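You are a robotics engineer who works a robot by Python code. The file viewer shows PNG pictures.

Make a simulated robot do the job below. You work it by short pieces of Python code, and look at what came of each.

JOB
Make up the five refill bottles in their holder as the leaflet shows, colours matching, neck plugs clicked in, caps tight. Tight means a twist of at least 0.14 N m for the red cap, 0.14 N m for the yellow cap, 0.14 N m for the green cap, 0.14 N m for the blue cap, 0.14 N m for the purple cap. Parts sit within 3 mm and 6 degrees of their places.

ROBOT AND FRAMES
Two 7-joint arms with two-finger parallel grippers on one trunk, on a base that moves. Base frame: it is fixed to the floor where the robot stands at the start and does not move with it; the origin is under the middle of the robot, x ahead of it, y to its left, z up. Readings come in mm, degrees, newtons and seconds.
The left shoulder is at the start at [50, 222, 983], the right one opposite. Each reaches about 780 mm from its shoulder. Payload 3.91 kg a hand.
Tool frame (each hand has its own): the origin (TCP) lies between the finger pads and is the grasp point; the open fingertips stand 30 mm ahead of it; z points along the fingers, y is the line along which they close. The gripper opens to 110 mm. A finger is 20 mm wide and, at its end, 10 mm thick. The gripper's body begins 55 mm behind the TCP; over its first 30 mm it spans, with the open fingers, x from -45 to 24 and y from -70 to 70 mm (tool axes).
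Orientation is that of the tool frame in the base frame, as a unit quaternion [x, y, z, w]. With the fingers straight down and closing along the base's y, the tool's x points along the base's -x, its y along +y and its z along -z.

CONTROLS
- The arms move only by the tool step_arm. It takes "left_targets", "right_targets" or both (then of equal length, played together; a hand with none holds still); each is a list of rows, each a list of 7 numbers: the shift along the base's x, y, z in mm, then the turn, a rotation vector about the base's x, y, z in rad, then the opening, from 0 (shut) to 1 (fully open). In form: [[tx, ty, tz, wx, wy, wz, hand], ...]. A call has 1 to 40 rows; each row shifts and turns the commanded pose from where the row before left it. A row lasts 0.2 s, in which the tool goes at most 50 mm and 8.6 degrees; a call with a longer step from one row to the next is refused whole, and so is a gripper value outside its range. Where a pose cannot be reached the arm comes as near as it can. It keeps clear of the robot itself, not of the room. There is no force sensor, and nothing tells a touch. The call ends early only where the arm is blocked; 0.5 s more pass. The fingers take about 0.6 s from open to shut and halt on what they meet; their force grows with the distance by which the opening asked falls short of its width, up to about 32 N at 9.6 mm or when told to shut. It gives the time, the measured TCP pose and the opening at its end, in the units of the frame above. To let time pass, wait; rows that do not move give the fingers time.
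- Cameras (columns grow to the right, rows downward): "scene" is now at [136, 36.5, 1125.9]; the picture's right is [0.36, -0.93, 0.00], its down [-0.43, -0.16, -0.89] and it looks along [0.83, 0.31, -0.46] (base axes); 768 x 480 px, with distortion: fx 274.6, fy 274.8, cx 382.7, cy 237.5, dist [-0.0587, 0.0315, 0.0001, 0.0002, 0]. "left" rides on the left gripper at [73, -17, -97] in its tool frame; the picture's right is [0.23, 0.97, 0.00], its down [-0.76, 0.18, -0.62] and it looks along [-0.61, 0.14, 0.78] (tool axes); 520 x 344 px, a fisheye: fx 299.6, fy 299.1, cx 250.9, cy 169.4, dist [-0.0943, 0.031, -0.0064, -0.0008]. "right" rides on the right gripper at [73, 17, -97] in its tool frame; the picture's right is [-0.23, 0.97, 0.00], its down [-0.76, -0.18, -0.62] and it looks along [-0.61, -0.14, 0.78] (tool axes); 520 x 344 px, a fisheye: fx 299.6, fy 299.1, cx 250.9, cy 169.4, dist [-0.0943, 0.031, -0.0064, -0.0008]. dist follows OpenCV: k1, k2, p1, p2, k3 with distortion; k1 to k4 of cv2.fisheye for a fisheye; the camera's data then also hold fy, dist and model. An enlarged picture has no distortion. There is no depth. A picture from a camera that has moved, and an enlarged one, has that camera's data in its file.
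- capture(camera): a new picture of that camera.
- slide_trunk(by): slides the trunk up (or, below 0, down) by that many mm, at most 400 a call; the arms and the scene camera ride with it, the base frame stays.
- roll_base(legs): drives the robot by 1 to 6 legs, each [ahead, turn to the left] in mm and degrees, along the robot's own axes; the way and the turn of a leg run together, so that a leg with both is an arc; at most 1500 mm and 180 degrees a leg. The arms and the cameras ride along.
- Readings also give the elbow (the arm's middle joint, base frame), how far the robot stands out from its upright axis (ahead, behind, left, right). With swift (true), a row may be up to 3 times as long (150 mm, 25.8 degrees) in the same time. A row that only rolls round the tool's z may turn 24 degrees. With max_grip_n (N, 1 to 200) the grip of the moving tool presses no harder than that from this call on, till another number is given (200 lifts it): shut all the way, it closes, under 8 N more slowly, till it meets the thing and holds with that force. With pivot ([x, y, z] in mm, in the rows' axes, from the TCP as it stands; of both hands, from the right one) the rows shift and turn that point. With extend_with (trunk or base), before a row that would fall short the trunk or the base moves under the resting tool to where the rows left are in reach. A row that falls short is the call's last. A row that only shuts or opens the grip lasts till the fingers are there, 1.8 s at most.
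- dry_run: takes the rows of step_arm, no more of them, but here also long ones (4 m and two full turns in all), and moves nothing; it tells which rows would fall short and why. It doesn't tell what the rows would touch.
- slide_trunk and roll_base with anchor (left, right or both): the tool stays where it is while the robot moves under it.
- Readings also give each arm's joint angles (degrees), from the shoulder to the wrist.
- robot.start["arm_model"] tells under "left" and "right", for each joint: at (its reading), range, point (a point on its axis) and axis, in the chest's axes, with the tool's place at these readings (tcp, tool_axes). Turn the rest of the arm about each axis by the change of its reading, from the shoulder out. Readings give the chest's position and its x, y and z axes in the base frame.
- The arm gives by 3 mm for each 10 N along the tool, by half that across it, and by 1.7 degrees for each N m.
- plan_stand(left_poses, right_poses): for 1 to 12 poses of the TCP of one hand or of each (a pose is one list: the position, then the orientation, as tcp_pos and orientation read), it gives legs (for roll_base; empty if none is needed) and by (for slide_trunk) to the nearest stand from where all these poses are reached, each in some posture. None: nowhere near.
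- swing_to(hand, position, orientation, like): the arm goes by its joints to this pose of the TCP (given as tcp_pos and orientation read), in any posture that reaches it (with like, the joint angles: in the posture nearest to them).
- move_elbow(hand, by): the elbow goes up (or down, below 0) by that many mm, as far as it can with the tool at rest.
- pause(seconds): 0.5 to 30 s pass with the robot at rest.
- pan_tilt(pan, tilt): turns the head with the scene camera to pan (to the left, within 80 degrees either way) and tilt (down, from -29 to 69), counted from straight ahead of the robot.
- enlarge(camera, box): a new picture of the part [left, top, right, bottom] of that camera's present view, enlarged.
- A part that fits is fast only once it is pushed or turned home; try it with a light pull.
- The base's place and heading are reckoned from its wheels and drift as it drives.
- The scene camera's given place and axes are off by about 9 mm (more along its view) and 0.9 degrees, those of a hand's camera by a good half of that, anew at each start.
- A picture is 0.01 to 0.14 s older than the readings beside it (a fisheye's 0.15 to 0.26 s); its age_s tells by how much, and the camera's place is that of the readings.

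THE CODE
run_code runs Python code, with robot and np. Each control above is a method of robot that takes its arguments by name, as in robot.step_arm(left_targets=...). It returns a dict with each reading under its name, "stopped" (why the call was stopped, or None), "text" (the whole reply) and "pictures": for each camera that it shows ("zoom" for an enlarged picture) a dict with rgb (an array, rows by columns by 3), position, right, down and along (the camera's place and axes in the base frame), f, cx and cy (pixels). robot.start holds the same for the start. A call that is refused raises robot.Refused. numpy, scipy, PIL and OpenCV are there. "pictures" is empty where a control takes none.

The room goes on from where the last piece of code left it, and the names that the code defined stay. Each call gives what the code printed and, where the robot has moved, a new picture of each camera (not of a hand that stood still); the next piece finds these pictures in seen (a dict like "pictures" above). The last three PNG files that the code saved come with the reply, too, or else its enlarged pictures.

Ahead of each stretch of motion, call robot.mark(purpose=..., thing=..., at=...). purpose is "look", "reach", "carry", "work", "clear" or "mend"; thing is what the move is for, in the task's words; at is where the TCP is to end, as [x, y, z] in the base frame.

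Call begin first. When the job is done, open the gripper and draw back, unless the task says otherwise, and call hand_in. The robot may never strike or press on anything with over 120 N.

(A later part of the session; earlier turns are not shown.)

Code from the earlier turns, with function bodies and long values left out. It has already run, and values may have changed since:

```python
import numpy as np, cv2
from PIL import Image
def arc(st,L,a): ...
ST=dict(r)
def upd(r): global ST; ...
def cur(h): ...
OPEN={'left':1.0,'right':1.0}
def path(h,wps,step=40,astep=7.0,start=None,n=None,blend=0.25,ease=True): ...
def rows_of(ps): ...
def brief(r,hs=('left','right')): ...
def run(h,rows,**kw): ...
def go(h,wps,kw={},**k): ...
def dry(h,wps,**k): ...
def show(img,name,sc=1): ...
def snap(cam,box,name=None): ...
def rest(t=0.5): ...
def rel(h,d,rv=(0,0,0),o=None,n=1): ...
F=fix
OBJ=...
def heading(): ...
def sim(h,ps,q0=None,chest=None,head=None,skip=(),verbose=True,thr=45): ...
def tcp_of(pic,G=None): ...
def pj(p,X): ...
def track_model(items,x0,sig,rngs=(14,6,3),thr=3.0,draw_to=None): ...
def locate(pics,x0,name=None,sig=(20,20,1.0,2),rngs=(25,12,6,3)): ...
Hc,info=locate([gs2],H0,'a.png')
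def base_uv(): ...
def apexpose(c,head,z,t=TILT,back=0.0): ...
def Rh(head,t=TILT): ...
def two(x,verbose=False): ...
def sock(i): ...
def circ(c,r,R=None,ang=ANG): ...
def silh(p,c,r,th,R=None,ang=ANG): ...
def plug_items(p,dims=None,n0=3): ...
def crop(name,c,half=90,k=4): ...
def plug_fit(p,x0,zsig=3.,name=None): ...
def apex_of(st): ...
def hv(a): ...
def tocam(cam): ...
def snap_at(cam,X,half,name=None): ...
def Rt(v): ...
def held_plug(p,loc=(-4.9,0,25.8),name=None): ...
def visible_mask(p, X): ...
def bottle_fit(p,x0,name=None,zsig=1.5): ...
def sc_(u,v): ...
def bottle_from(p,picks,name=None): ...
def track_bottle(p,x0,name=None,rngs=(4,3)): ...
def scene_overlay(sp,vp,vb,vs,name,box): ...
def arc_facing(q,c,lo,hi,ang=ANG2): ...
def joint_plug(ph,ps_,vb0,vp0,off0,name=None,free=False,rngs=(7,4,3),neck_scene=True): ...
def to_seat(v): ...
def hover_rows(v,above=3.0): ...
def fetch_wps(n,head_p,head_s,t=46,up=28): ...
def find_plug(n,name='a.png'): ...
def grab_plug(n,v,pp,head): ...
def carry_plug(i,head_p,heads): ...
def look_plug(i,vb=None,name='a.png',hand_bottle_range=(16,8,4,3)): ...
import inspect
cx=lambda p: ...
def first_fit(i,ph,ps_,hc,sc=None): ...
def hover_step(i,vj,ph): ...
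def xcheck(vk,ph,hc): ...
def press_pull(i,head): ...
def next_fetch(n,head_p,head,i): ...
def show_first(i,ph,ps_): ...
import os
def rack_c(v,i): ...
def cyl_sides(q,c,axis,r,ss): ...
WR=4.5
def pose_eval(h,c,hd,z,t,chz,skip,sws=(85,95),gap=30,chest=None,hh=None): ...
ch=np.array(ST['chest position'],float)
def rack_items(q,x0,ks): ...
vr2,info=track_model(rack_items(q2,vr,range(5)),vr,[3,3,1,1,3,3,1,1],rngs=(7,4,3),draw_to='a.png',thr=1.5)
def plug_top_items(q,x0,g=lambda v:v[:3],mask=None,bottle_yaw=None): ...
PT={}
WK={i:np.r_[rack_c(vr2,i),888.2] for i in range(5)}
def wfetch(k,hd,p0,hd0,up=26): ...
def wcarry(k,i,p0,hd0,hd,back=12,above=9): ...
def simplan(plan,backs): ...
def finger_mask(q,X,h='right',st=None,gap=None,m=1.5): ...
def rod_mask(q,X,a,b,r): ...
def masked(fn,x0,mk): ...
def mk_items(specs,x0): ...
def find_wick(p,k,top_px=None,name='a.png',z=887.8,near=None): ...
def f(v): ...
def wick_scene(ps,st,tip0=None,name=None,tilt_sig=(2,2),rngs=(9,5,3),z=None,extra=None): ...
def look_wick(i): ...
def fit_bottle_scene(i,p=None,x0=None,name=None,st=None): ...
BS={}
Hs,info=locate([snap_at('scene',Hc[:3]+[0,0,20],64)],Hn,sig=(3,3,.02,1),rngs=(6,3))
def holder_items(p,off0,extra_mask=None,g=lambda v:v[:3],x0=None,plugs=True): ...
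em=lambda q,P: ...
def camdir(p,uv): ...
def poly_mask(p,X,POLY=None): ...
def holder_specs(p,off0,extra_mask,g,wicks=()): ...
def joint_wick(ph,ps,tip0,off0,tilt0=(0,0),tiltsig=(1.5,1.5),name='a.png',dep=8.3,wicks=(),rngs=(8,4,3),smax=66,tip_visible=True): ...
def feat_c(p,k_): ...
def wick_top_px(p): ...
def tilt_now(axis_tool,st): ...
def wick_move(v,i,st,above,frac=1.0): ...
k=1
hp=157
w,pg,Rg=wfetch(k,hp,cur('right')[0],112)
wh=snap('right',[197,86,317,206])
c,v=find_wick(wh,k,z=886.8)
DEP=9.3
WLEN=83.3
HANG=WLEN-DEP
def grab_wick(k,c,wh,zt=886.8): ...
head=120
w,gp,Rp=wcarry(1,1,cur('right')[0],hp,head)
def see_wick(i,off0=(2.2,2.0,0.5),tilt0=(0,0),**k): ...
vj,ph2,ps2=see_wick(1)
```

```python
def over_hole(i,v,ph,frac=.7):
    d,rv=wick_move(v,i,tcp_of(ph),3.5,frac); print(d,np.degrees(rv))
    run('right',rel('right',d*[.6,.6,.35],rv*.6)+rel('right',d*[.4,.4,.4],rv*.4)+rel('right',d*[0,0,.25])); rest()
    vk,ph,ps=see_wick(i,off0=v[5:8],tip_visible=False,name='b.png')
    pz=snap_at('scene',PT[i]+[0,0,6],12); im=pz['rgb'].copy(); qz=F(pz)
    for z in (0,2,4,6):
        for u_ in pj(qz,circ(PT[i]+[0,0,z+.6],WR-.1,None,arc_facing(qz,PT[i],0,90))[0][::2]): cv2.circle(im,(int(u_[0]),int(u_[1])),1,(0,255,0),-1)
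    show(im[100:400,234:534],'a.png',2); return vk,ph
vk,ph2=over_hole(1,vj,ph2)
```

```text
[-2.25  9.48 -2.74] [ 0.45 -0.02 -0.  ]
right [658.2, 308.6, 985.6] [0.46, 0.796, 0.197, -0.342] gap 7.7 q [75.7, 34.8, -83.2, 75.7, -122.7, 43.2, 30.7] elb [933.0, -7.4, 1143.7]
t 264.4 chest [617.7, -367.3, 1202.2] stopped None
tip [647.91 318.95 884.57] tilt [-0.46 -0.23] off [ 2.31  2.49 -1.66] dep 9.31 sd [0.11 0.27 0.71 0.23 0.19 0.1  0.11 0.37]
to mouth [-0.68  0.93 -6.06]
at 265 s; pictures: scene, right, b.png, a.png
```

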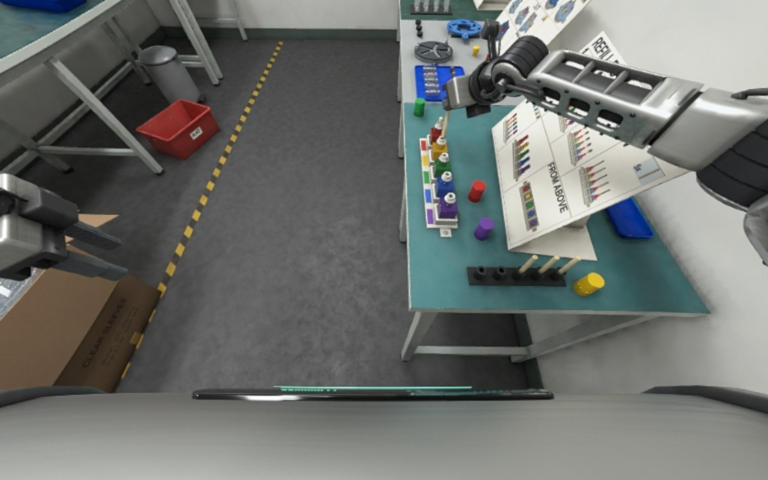

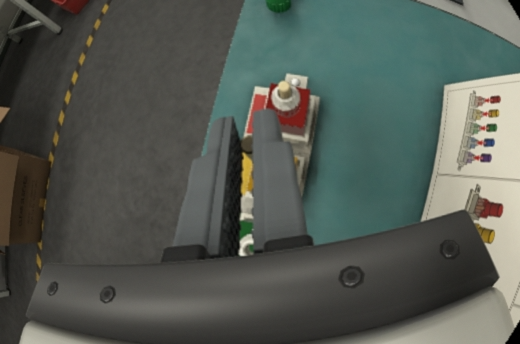

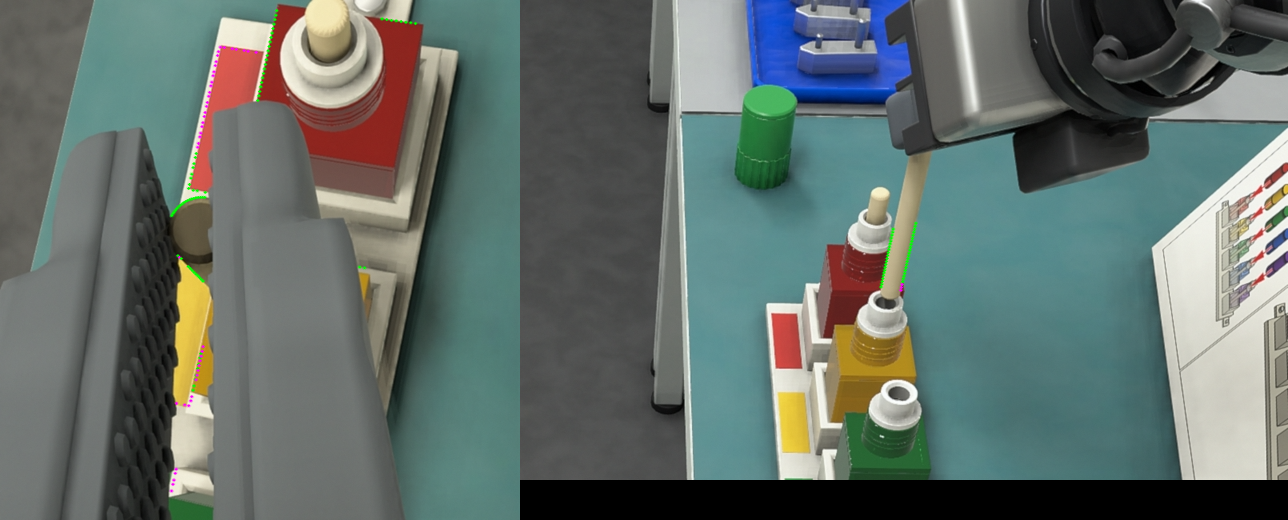

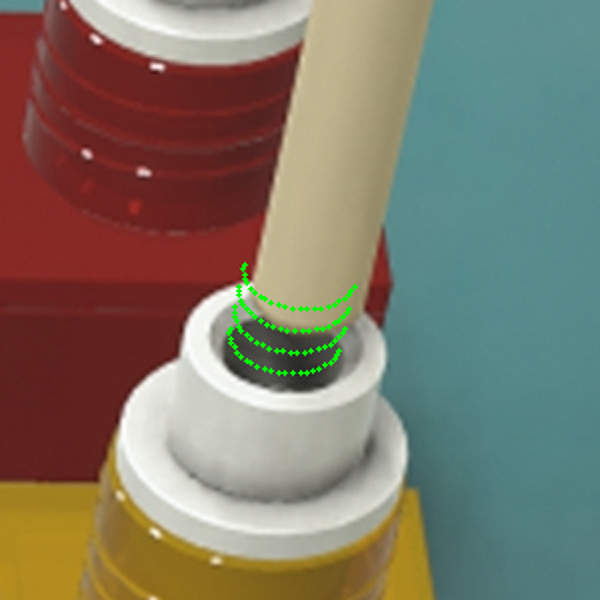

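```python
def enter(i,dx,dy):
    run('right',rel('right',(dx,dy,-2))+rel('right',(0,0,-16),n=3))
    pz=snap_at('scene',PT[i]+[0,0,20],28); ph3=snap('right',[205,115,325,235]); show(np.hstack([ph3['rgb'][:480],pz['rgb']]),'a.png')
enter(1,-0.9,0.6)
```

```text
right [658.5, 308.7, 967.2] [0.46, 0.796, 0.197, -0.342] gap 7.7 q [73.9, 34.0, -83.5, 74.2, -124.1, 41.4, 31.0] elb [932.9, -7.9, 1134.1]
t 266.1 chest [617.8, -367.3, 1202.2] stopped None
at 266 s; pictures: scene, right, a.png
```

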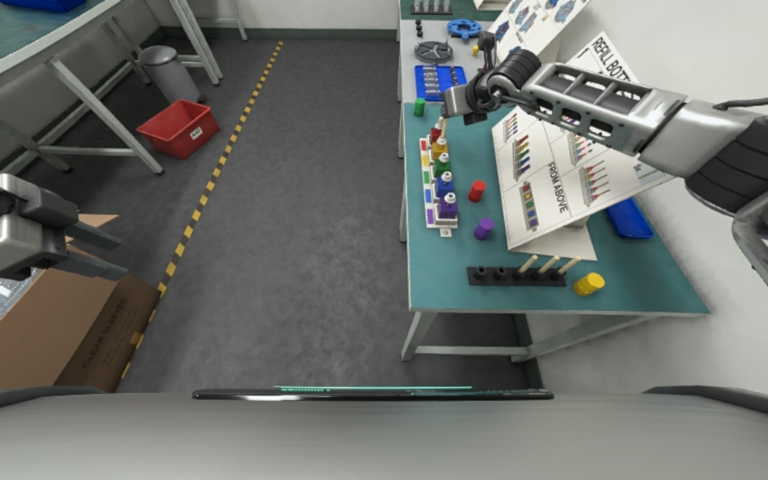

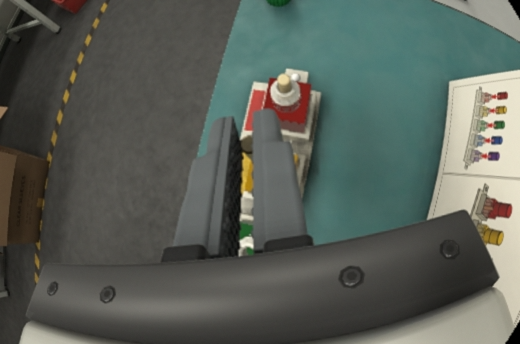

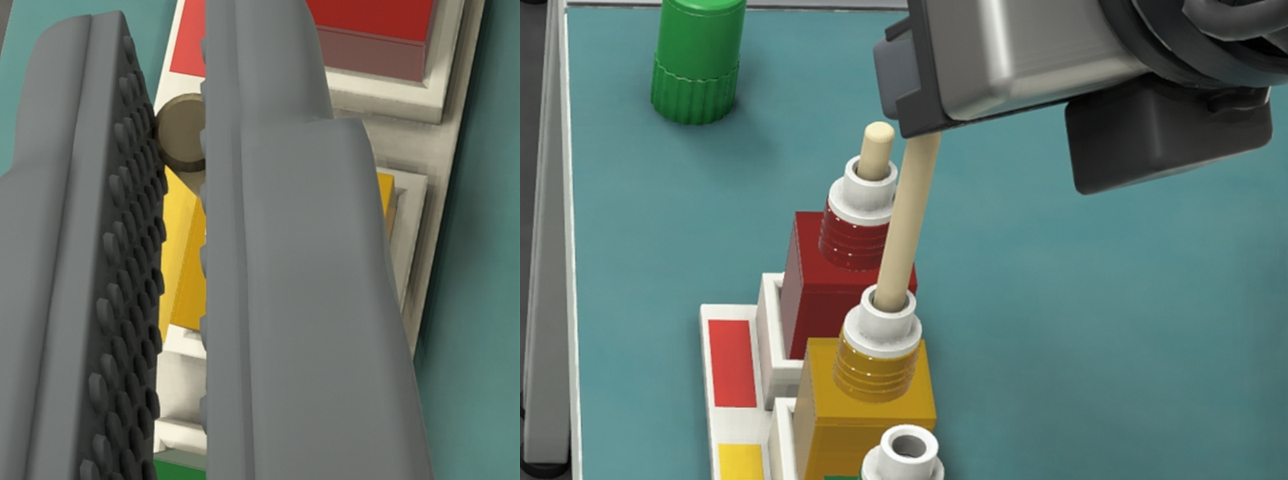

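```python
def feed(i,total):
    robot.mark(purpose='work',thing='wick',at=list(map(float,cur('right')[0]+[0,0,-total+2])))
    rows=[]
    for dz in np.array((7,12,12,11,7,4,2.5,1))*total/56.5: rows+=rel('right',(0,0,-dz))
    run('right',rows); ph4=snap('right',[205,115,325,235])
    robot.mark(purpose='clear',thing='wick',at=list(map(float,cur('right')[0])))
    run('right',rel('right',(0,0,0),o=0.26)); ph5=snap('right',[205,115,325,235])
    show(np.hstack([ph4['rgb'],ph5['rgb']]),'a.png'); print(apex_of(tcp_of(ph5))); OBJ['sock%d'%i][3]=893
feed(1,57)
```

```text
right [656.9, 307.6, 912.8] [0.46, 0.796, 0.197, -0.342] gap 7.7 q [68.2, 31.6, -84.1, 69.1, -128.2, 35.3, 31.7] elb [922.6, -15.1, 1105.4]
t 267.9 chest [617.8, -367.4, 1202.2] stopped None
right [656.9, 307.5, 911.2] [0.46, 0.796, 0.197, -0.342] gap 28.5 q [68.1, 31.6, -84.1, 69.1, -128.5, 35.2, 31.8] elb [921.7, -13.9, 1105.2]
t 268.5 chest [617.8, -367.4, 1202.2] stopped None
[648.39 320.7  883.39]
at 269 s; pictures: scene, right, a.png
```

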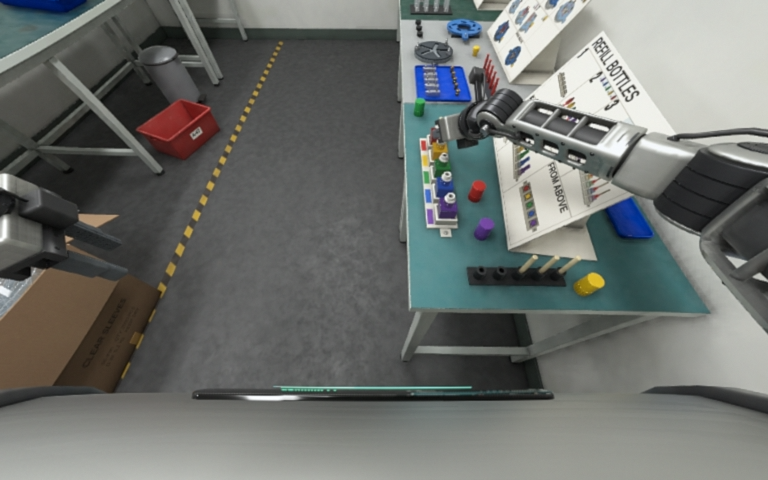

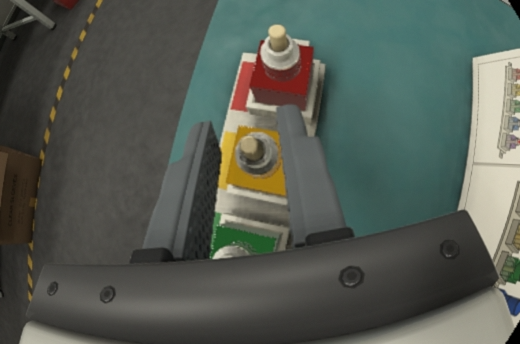

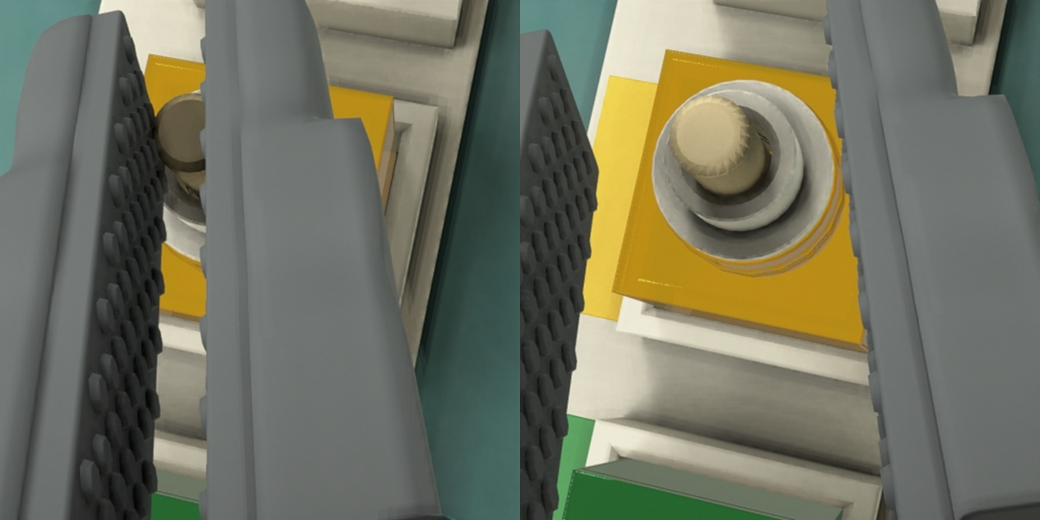

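```python
OBJ.pop('wick1',None)
def simplan2(plan,back):
    q=np.array(ST['right_joint angles'],float); p0,R0=cur('right'); OPEN0=OPEN['right']; gone=[]; hd0=head
    q,_,_,_=sim('right',path('right',[(p0+[0,0,30],)]),verbose=False)
    c_=ch-hv(heading())*back; st=(p0-hv(heading())*back+[0,0,30],R0)
    for k,(hp,hs) in plan.items():
        OPEN['right']=0.25; gone.append('wick%d'%k)
        w,pg,Rg=wfetch(k,hp,st[0],hd0); print(k,'fetch',end=' ')
        q,mg,wo,err=sim('right',path('right',w+[(pg,)],step=48,start=st),q0=q,chest=c_,skip=tuple(gone)+('sock%d'%(k-1),),thr=40)
        OPEN['right']=0.08
        w,gp,Rp=wcarry(k,k,pg,hp,hs); print(k,'carry',end=' ')
        q,mg,wo,err=sim('right',path('right',w+[(gp,),(gp-[0,0,70],)],step=48,start=(pg,Rg)),q0=q,chest=c_,skip=tuple(gone)+('sock%d'%k,),thr=40)
        st=(gp-[0,0,70],Rp); hd0=hs
    OPEN['right']=OPEN0
simplan2({2:(136,124),3:(130,128),4:(122,134)},95)
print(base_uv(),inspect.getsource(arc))
```

```text
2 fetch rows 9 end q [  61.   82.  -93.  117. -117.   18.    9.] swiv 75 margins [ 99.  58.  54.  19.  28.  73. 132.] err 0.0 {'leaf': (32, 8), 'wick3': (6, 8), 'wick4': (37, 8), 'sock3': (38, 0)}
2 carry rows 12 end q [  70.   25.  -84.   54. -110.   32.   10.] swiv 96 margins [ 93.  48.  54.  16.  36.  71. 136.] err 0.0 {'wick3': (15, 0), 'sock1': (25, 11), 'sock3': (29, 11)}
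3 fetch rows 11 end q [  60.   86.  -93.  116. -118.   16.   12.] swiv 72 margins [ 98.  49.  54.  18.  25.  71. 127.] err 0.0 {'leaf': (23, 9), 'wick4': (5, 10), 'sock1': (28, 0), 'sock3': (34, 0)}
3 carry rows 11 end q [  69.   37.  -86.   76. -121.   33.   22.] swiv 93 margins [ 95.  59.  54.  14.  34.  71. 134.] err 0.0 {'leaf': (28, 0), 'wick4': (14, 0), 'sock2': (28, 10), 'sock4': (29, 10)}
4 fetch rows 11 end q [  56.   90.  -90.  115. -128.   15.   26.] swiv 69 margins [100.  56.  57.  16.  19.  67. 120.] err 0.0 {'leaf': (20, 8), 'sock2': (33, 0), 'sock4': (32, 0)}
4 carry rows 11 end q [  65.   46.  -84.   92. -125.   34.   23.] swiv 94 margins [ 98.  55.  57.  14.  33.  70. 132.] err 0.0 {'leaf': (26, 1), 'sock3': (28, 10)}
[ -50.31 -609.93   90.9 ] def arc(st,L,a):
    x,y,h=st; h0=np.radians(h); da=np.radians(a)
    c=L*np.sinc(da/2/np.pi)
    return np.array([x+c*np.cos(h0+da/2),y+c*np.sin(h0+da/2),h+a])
at 269 s; pictures: none, as the robot has not moved
```

```python
p0=cur('right')[0]
robot.mark(purpose='clear',thing='wick',at=list(map(float,p0+[0,0,32])))
run('right',rel('right',(0,0,14))+rel('right',(0,0,18)))
robot.mark(purpose='reach',thing='wick',at=list(map(float,apexpose(WK[2],136,878,46)[0])))
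r=upd(robot.roll_base(legs=[[-95,0]])); brief(r); rest(); ch=np.array(ST['chest position'],float); print(base_uv())
sA=snap_at('scene',Hc[:3]+[0,0,20],64)
Hn,info=locate([sA],Hs,'a.png',sig=(10,10,.05,2)); print(Hn,info,Hs)
pw2=snap_at('scene',WK[2]-[0,0,40],44); q2=F(pw2)
vr3,info=track_model(rack_items(q2,vr2,(2,3,4)),vr2,[3,3,1,.1,1,1,.2,.2],rngs=(9,5,3),draw_to='b.png',thr=1.5); print(vr3,info,vr2)
```

```text
right [656.2, 307.9, 943.4] [0.459, 0.795, 0.197, -0.343] gap 28.5 q [71.9, 33.2, -84.8, 72.6, -126.3, 38.4, 32.5] elb [929.1, -8.2, 1121.6]
t 269.4 chest [617.7, -367.3, 1202.3] stopped None
left [190.3, -243.6, 984.9] [-0.38, 0.921, 0.037, 0.08] gap 49.4 q [62.8, 104.5, -73.9, 126.1, 94.6, -69.2, -34.1] elb [126.0, -545.8, 1231.7]
right [674.1, 212.2, 942.1] [0.459, 0.795, 0.197, -0.343] gap 28.5 q [71.8, 33.2, -84.8, 72.5, -126.2, 38.3, 32.3] elb [944.0, -105.4, 1124.8]
t 270.8 chest [633.7, -461.1, 1203.0] stopped None
[ -49.24 -705.08   90.89]
[656.1  256.4  805.71   8.81] n=180 inl=180 rms=0.34 [656.19 257.91 805.71   8.81]
[830.3    9.5    8.66  39.81 830.14 888.13   4.55   9.88] n=497 inl=478 rms=0.32 [830.32  11.1    8.69  39.77 830.15 888.29   4.59   9.89]
at 271 s; pictures: scene, right, left, a.png, b.png
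```

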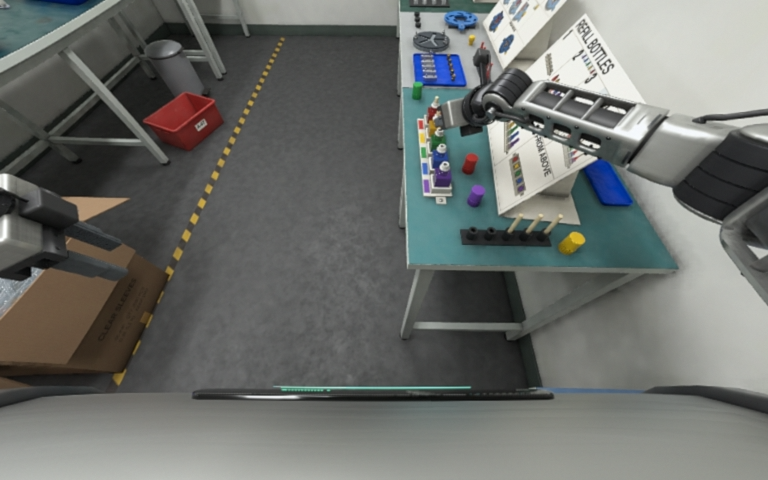

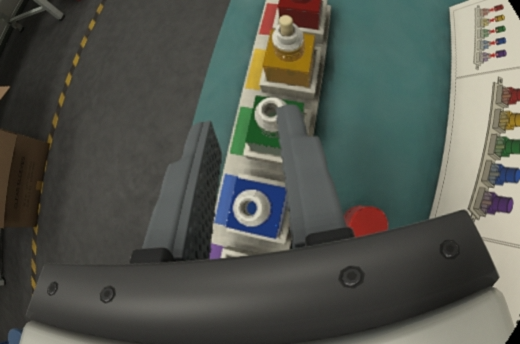

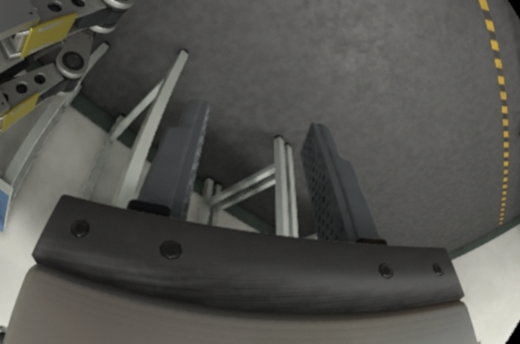

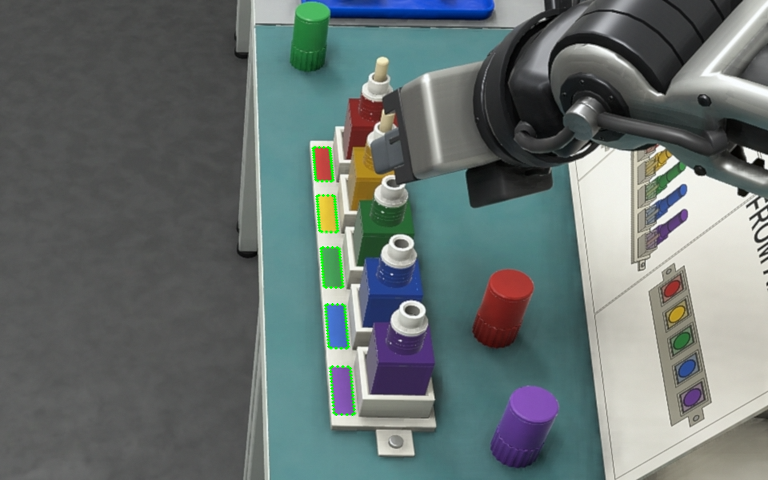

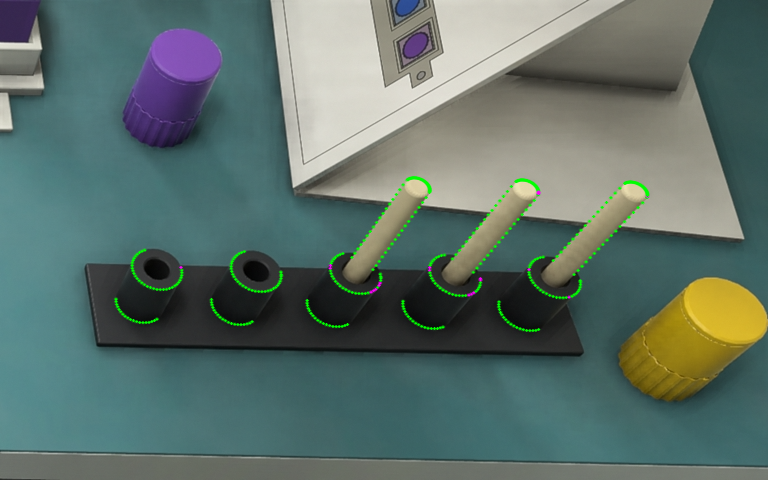

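```python
sh=np.r_[Hn[:2]-Hs[:2],0]; Hs=Hn.copy()
for j in range(5): PT[j]=PT[j]+sh; BS[j][:3]+=sh; WK[j]=WK[j]+sh
k=2; hp=137
def wfetch(k,hd,p0,hd0,up=26,o=0.25):
    pg,Rg=apexpose(WK[k],hd,WK[k][2]-DEP,46); a=apex_of((p0,Rh(hd0,46))); w=[]
    if a[2]<905: w.append((p0-hv(hd0)*4+[0,0,28],))
    mid=np.r_[755,15,925]; w.append(apexpose(mid,hd0+(hd-hd0)*.75,mid[2],46)+(o,))
    w.append((pg+[0,0,up],Rg,o))
    return w,pg,Rg
def go_wick(k,hp,hd0):
    w,pg,Rg=wfetch(k,hp,cur('right')[0],hd0,o=OPEN['right'])
    q,mg,wo,err=sim('right',path('right',w+[(pg,)],step=48),skip=('wick%d'%k,'sock%d'%(k-1)),thr=36); assert wo['leaf'][0]>=19 and mg.min()>8 and 'every' in dry('right',w+[(pg,)],step=48)
    robot.mark(purpose='reach',thing='wick',at=list(map(float,pg)))
    go('right',w,step=48); rest()
    wh=snap('right',[197,86,317,206]); c,v=find_wick(wh,k,z=886.8); print(c-[0,0,DEP]-apex_of(tcp_of(wh))); return c,wh
c,wh=go_wick(k,hp,head)
def protrusion(i,name='b.png'):
    p=snap_at('scene',PT[i]+[0,0,0],22); q=F(p); x0=np.r_[PT[i],14.0]
    rm=lambda P: rod_mask(q,P,PT[i],PT[i]+[0,0,12],5.2)
    its=plug_top_items(q,x0,mask=rm)+[(q,'chroma',lambda v,a_=arc_facing(q,PT[i],100,180): circ(v[:3]+[0,0,v[3]-.7],WR-.1,None,a_),None)]
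    v,info=track_model(its,x0,[2,2,.02,5],rngs=(9,5,3),draw_to=name,thr=2); print(i,v,info); return v
protrusion(0,'b.png'); protrusion(1,'c.png')
```

```text
rows 9 end q [  63.   82.  -95.  116. -114.   17.    6.] swiv 74 margins [ 99.  59.  52.  19.  28.  75. 133.] err 0.0 {'leaf': (33, 8), 'wick3': (6, 8)}
every row is in reach
right [844.2, 1.6, 933.2] [0.341, 0.855, 0.145, -0.363] gap 28.5 q [61.6, 84.9, -89.5, 119.7, -110.0, 21.3, 3.9] elb [1127.6, -282.3, 1181.9]
t 273.4 chest [633.7, -461.2, 1202.8] stopped None
wick 2 [832.67  11.97  -0.11  -0.29   4.62   9.74] n=164 inl=159 rms=0.21 expected [833.22  12.3  887.  ]
[  0.16  -1.09 -28.52]
0 [638.19 379.87 878.51  14.58] n=159 inl=143 rms=0.61
1 [646.85 318.46 878.51  14.22] n=161 inl=138 rms=0.49
at 274 s; pictures: scene, right, a.png, b.png, c.png
```

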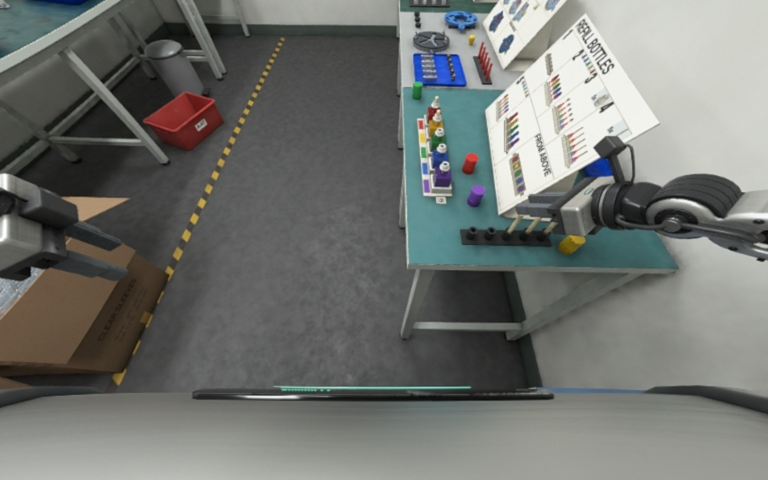

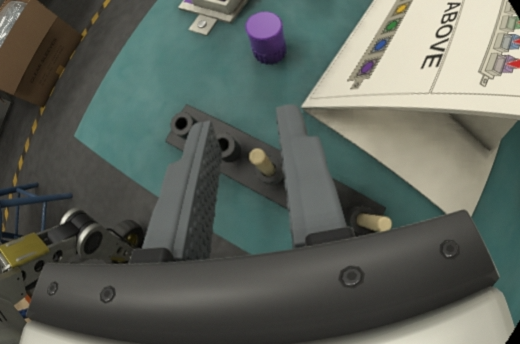

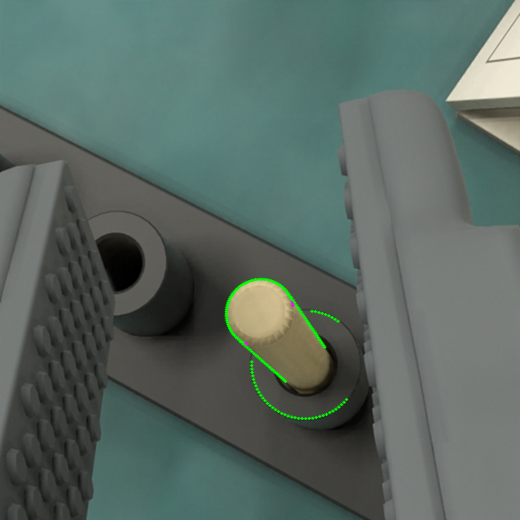

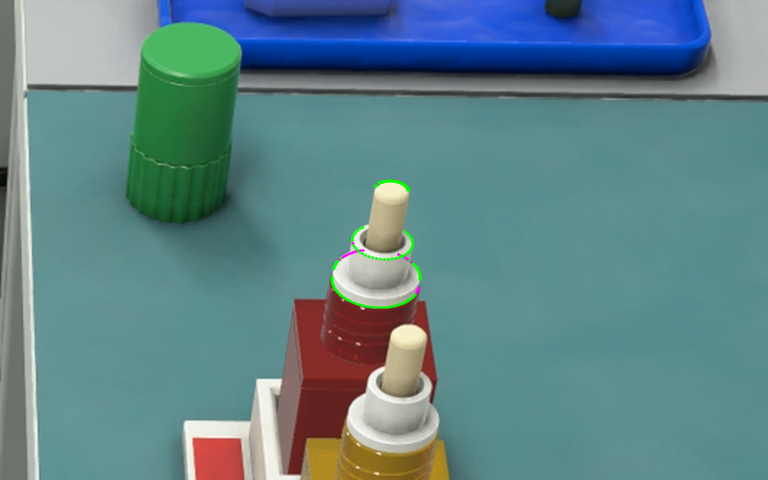

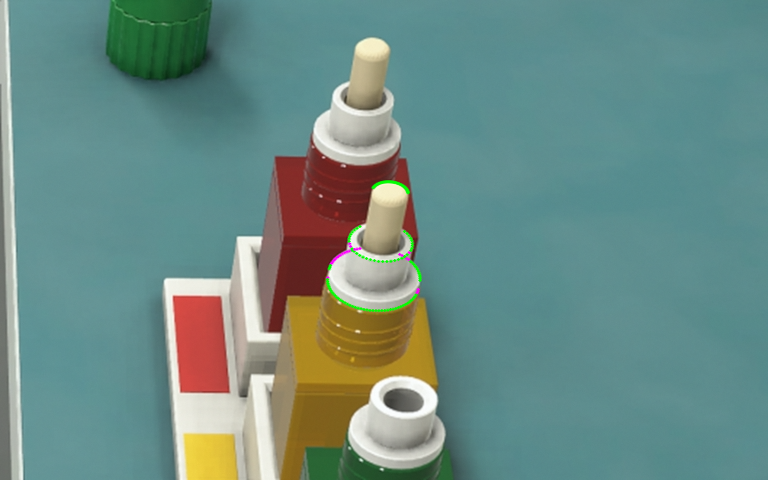

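```python
r=grab_wick(k,c,wh,zt=886.2)
wh3=snap('right',[205,115,325,235],'a.png')
def plan_carry(k,hp,head):
    OPEN['right']=0.08
    w,gp,Rp=wcarry(k,k,cur('right')[0],hp,head)
    q,mg,wo,err=sim('right',path('right',w+[(gp,),(gp-[0,0,70],)],step=48),skip=('wick%d'%k,'sock%d'%k),thr=36); ok=dry('right',w+[(gp,),(gp-[0,0,70],)],step=48)
    OPEN['right']=0.0
    print([np.round(apex_of((a[0],a[1] if len(a)>1 else cur('right')[1]))-[0,0,HANG]) for a in w])
    return w,gp
head=124; w,gp=plan_carry(k,hp,head)
```

```text
right [843.4, 2.3, 903.6] [0.337, 0.856, 0.144, -0.364] gap 28.5 q [58.2, 82.3, -90.9, 116.5, -114.2, 17.4, 5.5] elb [1124.1, -272.5, 1169.7]
t 274.8 chest [633.8, -461.3, 1202.8] stopped None
wick 2 [833.15  12.59  -0.08  -0.22   4.6    9.74] n=166 inl=146 rms=0.27 expected [832.67  11.97 886.8 ]
left [ 0.94 -0.38  1.33]
right [844.6, 0.2, 905.2] [0.336, 0.857, 0.144, -0.364] gap 7.3 q [58.4, 82.5, -90.9, 116.5, -113.5, 17.5, 4.7] elb [1126.4, -272.1, 1171.8]
t 276.8 chest [633.8, -461.3, 1202.8] stopped None
rows 12 end q [  69.   25.  -82.   54. -112.   33.    9.] swiv 98 margins [ 94.  48.  57.  16.  37.  70. 137.] err 0.0 {'wick3': (14, 0), 'sock1': (26, 11), 'sock3': (28, 11)}
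every row is in reach
[array([834.,  10., 839.]), array([765.,  18., 895.]), array([663., 248., 888.])]
at 277 s; pictures: scene, right, b.png, a.png
```

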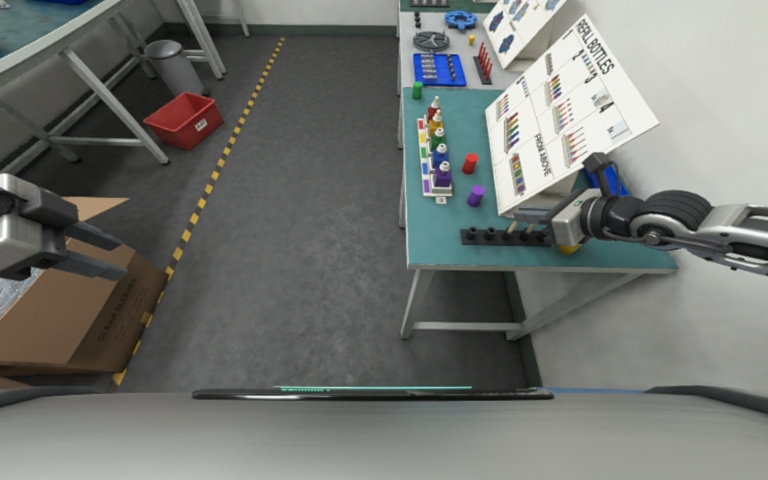

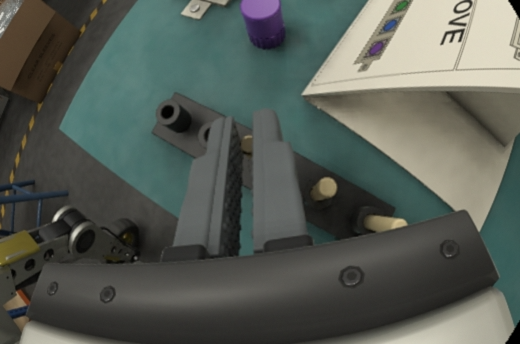

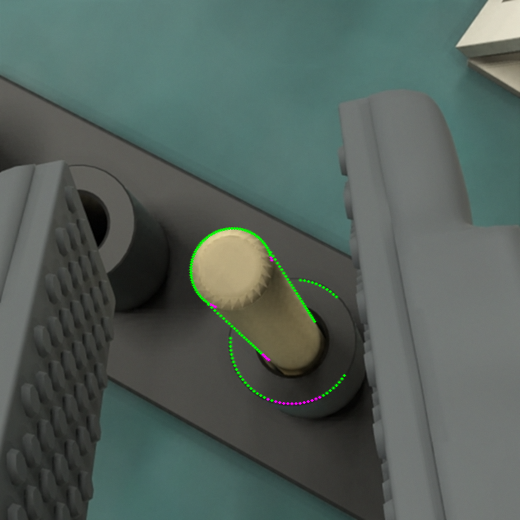

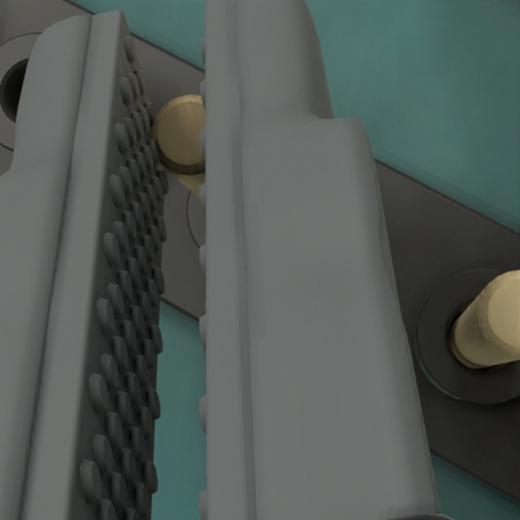

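```python
def do_carry(w,gp):
    p0,R0=cur('right')
    rows=rel('right',(0,0,13))+rel('right',(0,0,23))+rows_of(path('right',w[1:],step=48,start=(p0+[0,0,36],R0)))
    robot.mark(purpose='carry',thing='wick',at=list(map(float,gp-[0,0,70])))
    run('right',rows); rest()
do_carry(w,gp)
vj,ph2,ps2=see_wick(2)
```

```text
right [670.6, 238.0, 988.0] [0.432, 0.812, 0.182, -0.347] gap 7.9 q [77.0, 30.9, -83.0, 65.3, -111.1, 40.5, 15.4] elb [935.3, -96.7, 1146.5]
t 279.5 chest [633.9, -461.3, 1203.4] stopped None
tip [659.98 249.07 886.05] tilt [ 0.28 -0.02] off [2.77 1.86 0.52] dep 10.82 sd [0.08 0.26 0.2  0.16 0.09 0.12 0.16 0.49]
to mouth [-3.37  8.54 -7.54]
at 280 s; pictures: scene, right, a.png
```

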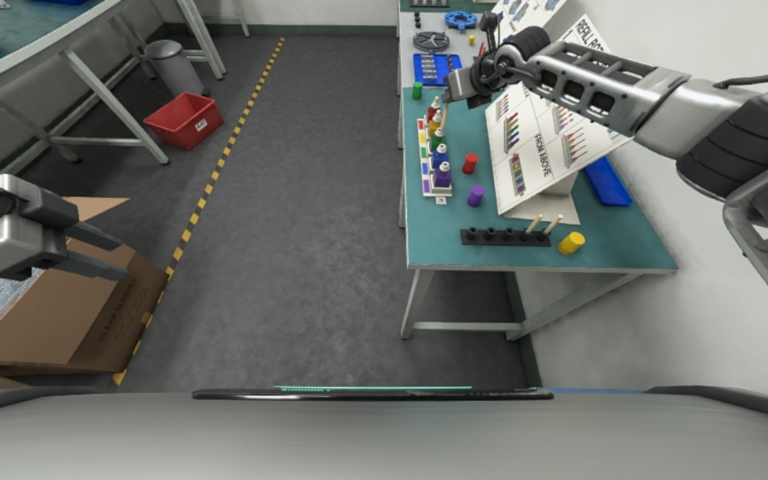

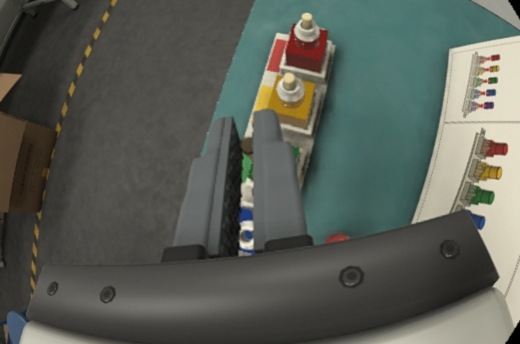

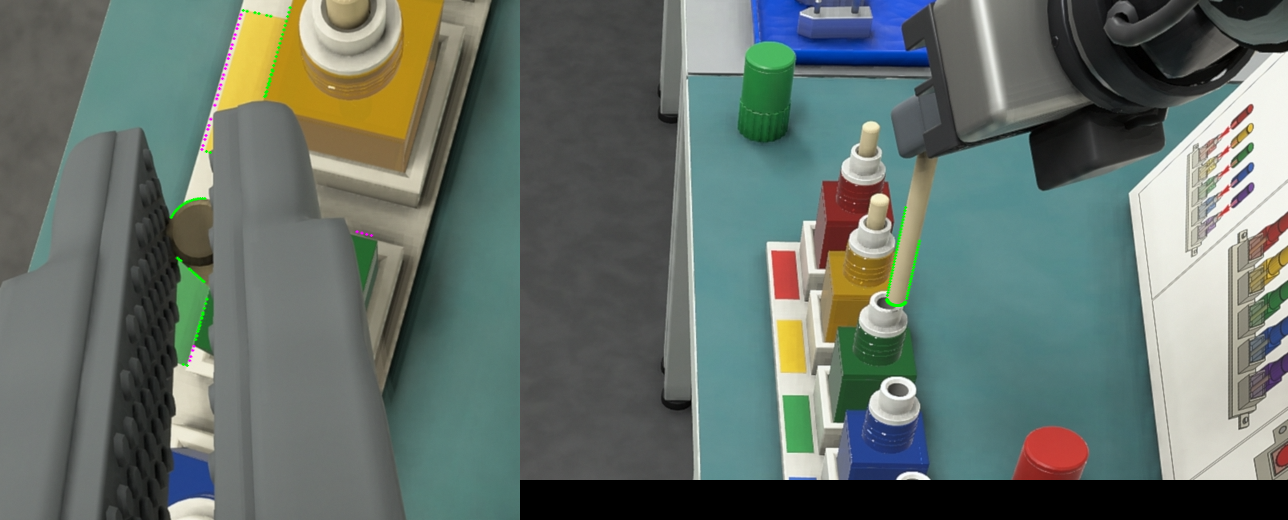

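```python
vk,ph2=over_hole(2,vj,ph2,frac=0)
```

```text
[-3.37  8.54 -4.04] [-0.  0. -0.]
right [668.2, 246.3, 985.1] [0.432, 0.813, 0.182, -0.346] gap 7.9 q [76.8, 28.9, -82.7, 61.4, -109.6, 39.7, 12.7] elb [922.7, -92.8, 1144.7]
t 280.7 chest [633.8, -461.2, 1203.4] stopped None
tip [656.84 257.76 882.61] tilt [ 0.06 -0.1 ] off [ 0.64  2.44 -0.48] dep 9.05 sd [0.12 0.26 0.71 0.2  0.2  0.1  0.14 0.41]
to mouth [-0.23 -0.15 -4.11]
at 281 s; pictures: scene, right, b.png, a.png
```

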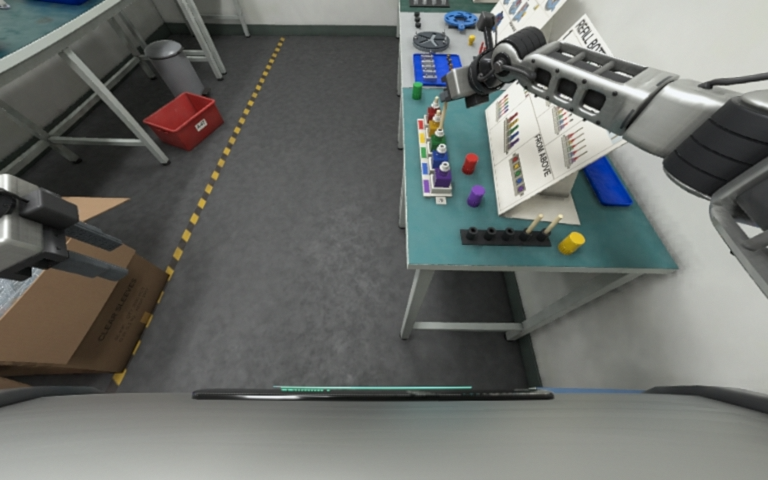

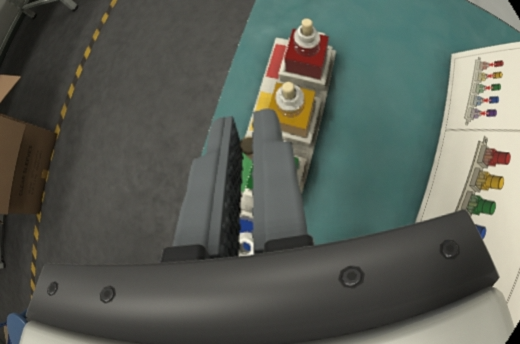

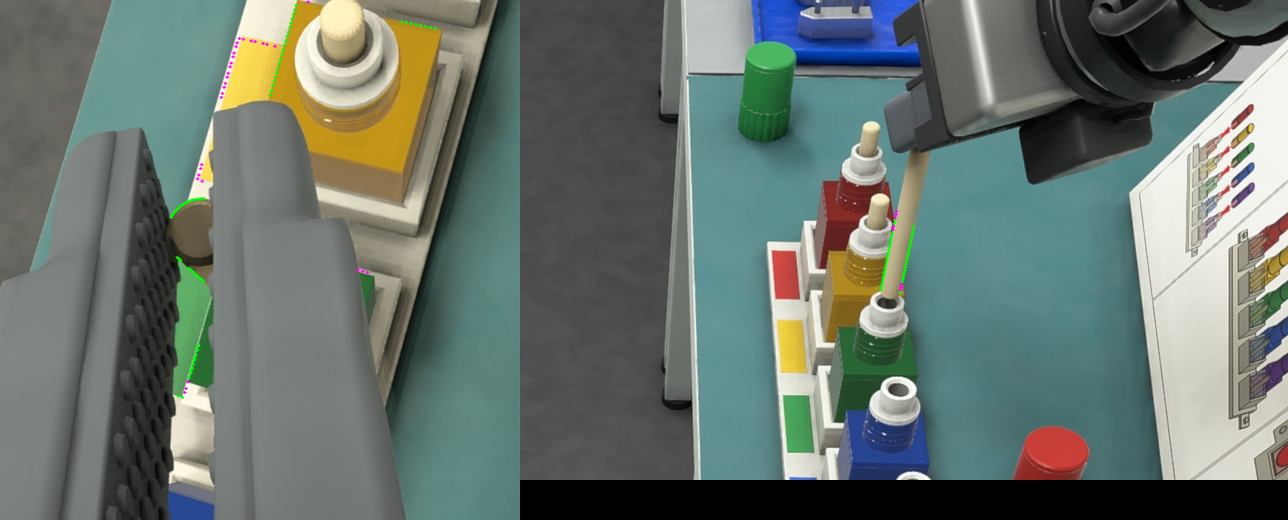

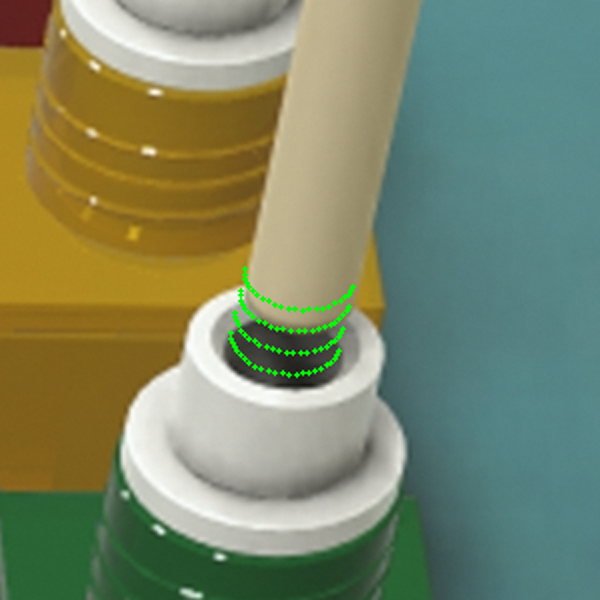

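```python
enter(2,-0.3,-0.4)
```

```text
right [666.0, 245.7, 966.4] [0.432, 0.813, 0.182, -0.346] gap 7.9 q [75.0, 28.2, -83.1, 60.4, -110.5, 37.8, 12.9] elb [920.4, -95.3, 1133.6]
t 282.4 chest [633.8, -461.2, 1203.4] stopped None
at 282 s; pictures: scene, right, a.png
```

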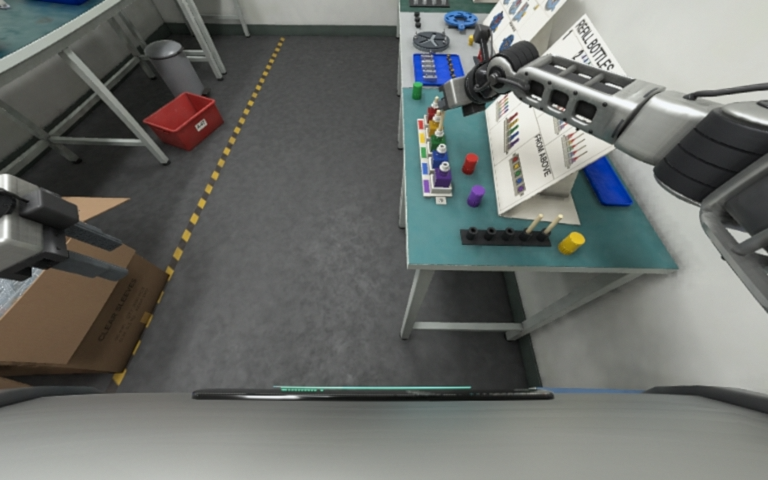

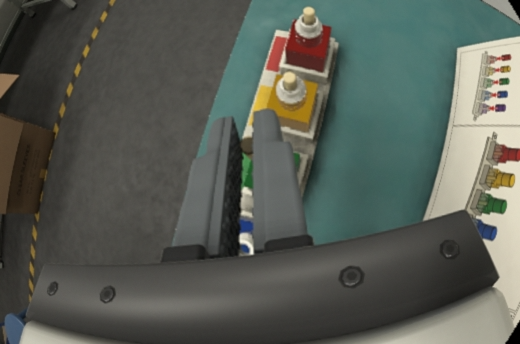

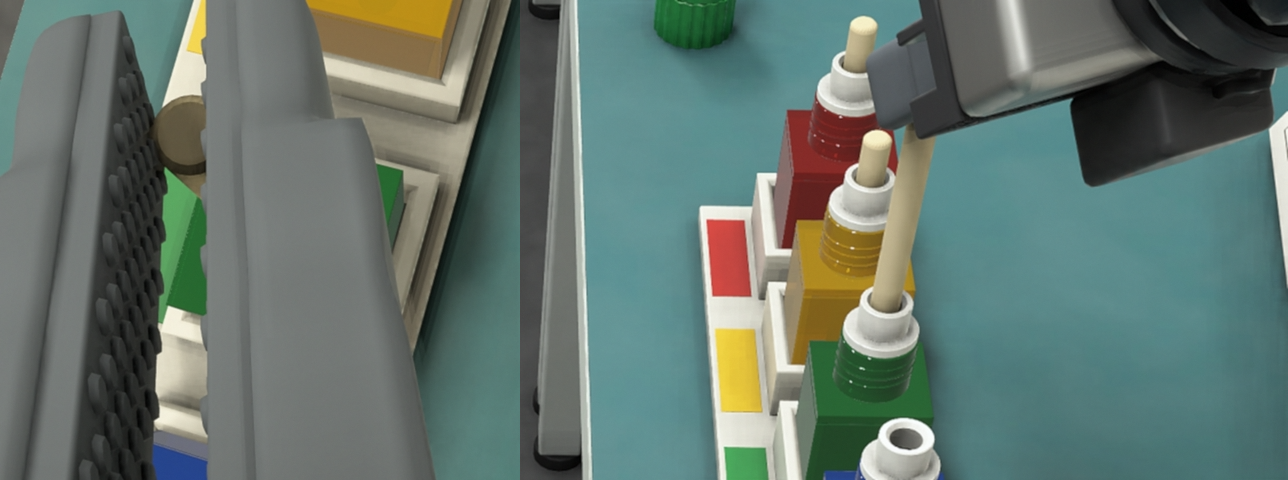

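```python
feed(2,56.5); os.replace('a.png','c.png'); show(np.array(Image.open('c.png')),'c.png')
OBJ.pop('wick2',None); k=3; hp=130
c,wh=go_wick(k,hp,head); protrusion(2,'b.png')
```

```text
right [667.7, 245.9, 911.9] [0.432, 0.812, 0.183, -0.346] gap 7.9 q [69.8, 25.3, -83.4, 54.2, -110.7, 31.7, 9.7] elb [907.9, -97.6, 1109.9]
t 284.2 chest [633.8, -461.5, 1203.4] stopped None
right [667.6, 245.4, 909.1] [0.433, 0.813, 0.181, -0.345] gap 28.8 q [69.8, 25.0, -83.4, 53.8, -110.1, 32.1, 9.2] elb [905.8, -98.1, 1108.6]
t 284.8 chest [633.8, -461.3, 1203.3] stopped None
[657.83 258.14 882.49]
rows 11 end q [  58.   86.  -92.  116. -119.   16.   13.] swiv 72 margins [ 99.  49.  55.  17.  22.  74. 126.] err 0.0 {'leaf': (24, 9), 'wick4': (4, 10), 'sock1': (30, 0), 'sock3': (31, 0)}
every row is in reach
right [880.6, 6.8, 934.1] [0.391, 0.834, 0.167, -0.353] gap 28.8 q [58.5, 88.5, -87.7, 118.8, -114.4, 19.3, 10.8] elb [1131.8, -298.8, 1194.3]
t 287.3 chest [634.0, -461.4, 1203.9] stopped None
wick 3 [871.8   18.44  -0.02  -0.11   4.59   9.72] n=158 inl=150 rms=0.19 expected [872.54  18.3  887.  ]
[  2.19  -1.08 -27.31]
2 [656.36 256.68 878.51  14.48] n=160 inl=136 rms=0.53
at 288 s; pictures: scene, right, c.png, a.png, b.png
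```

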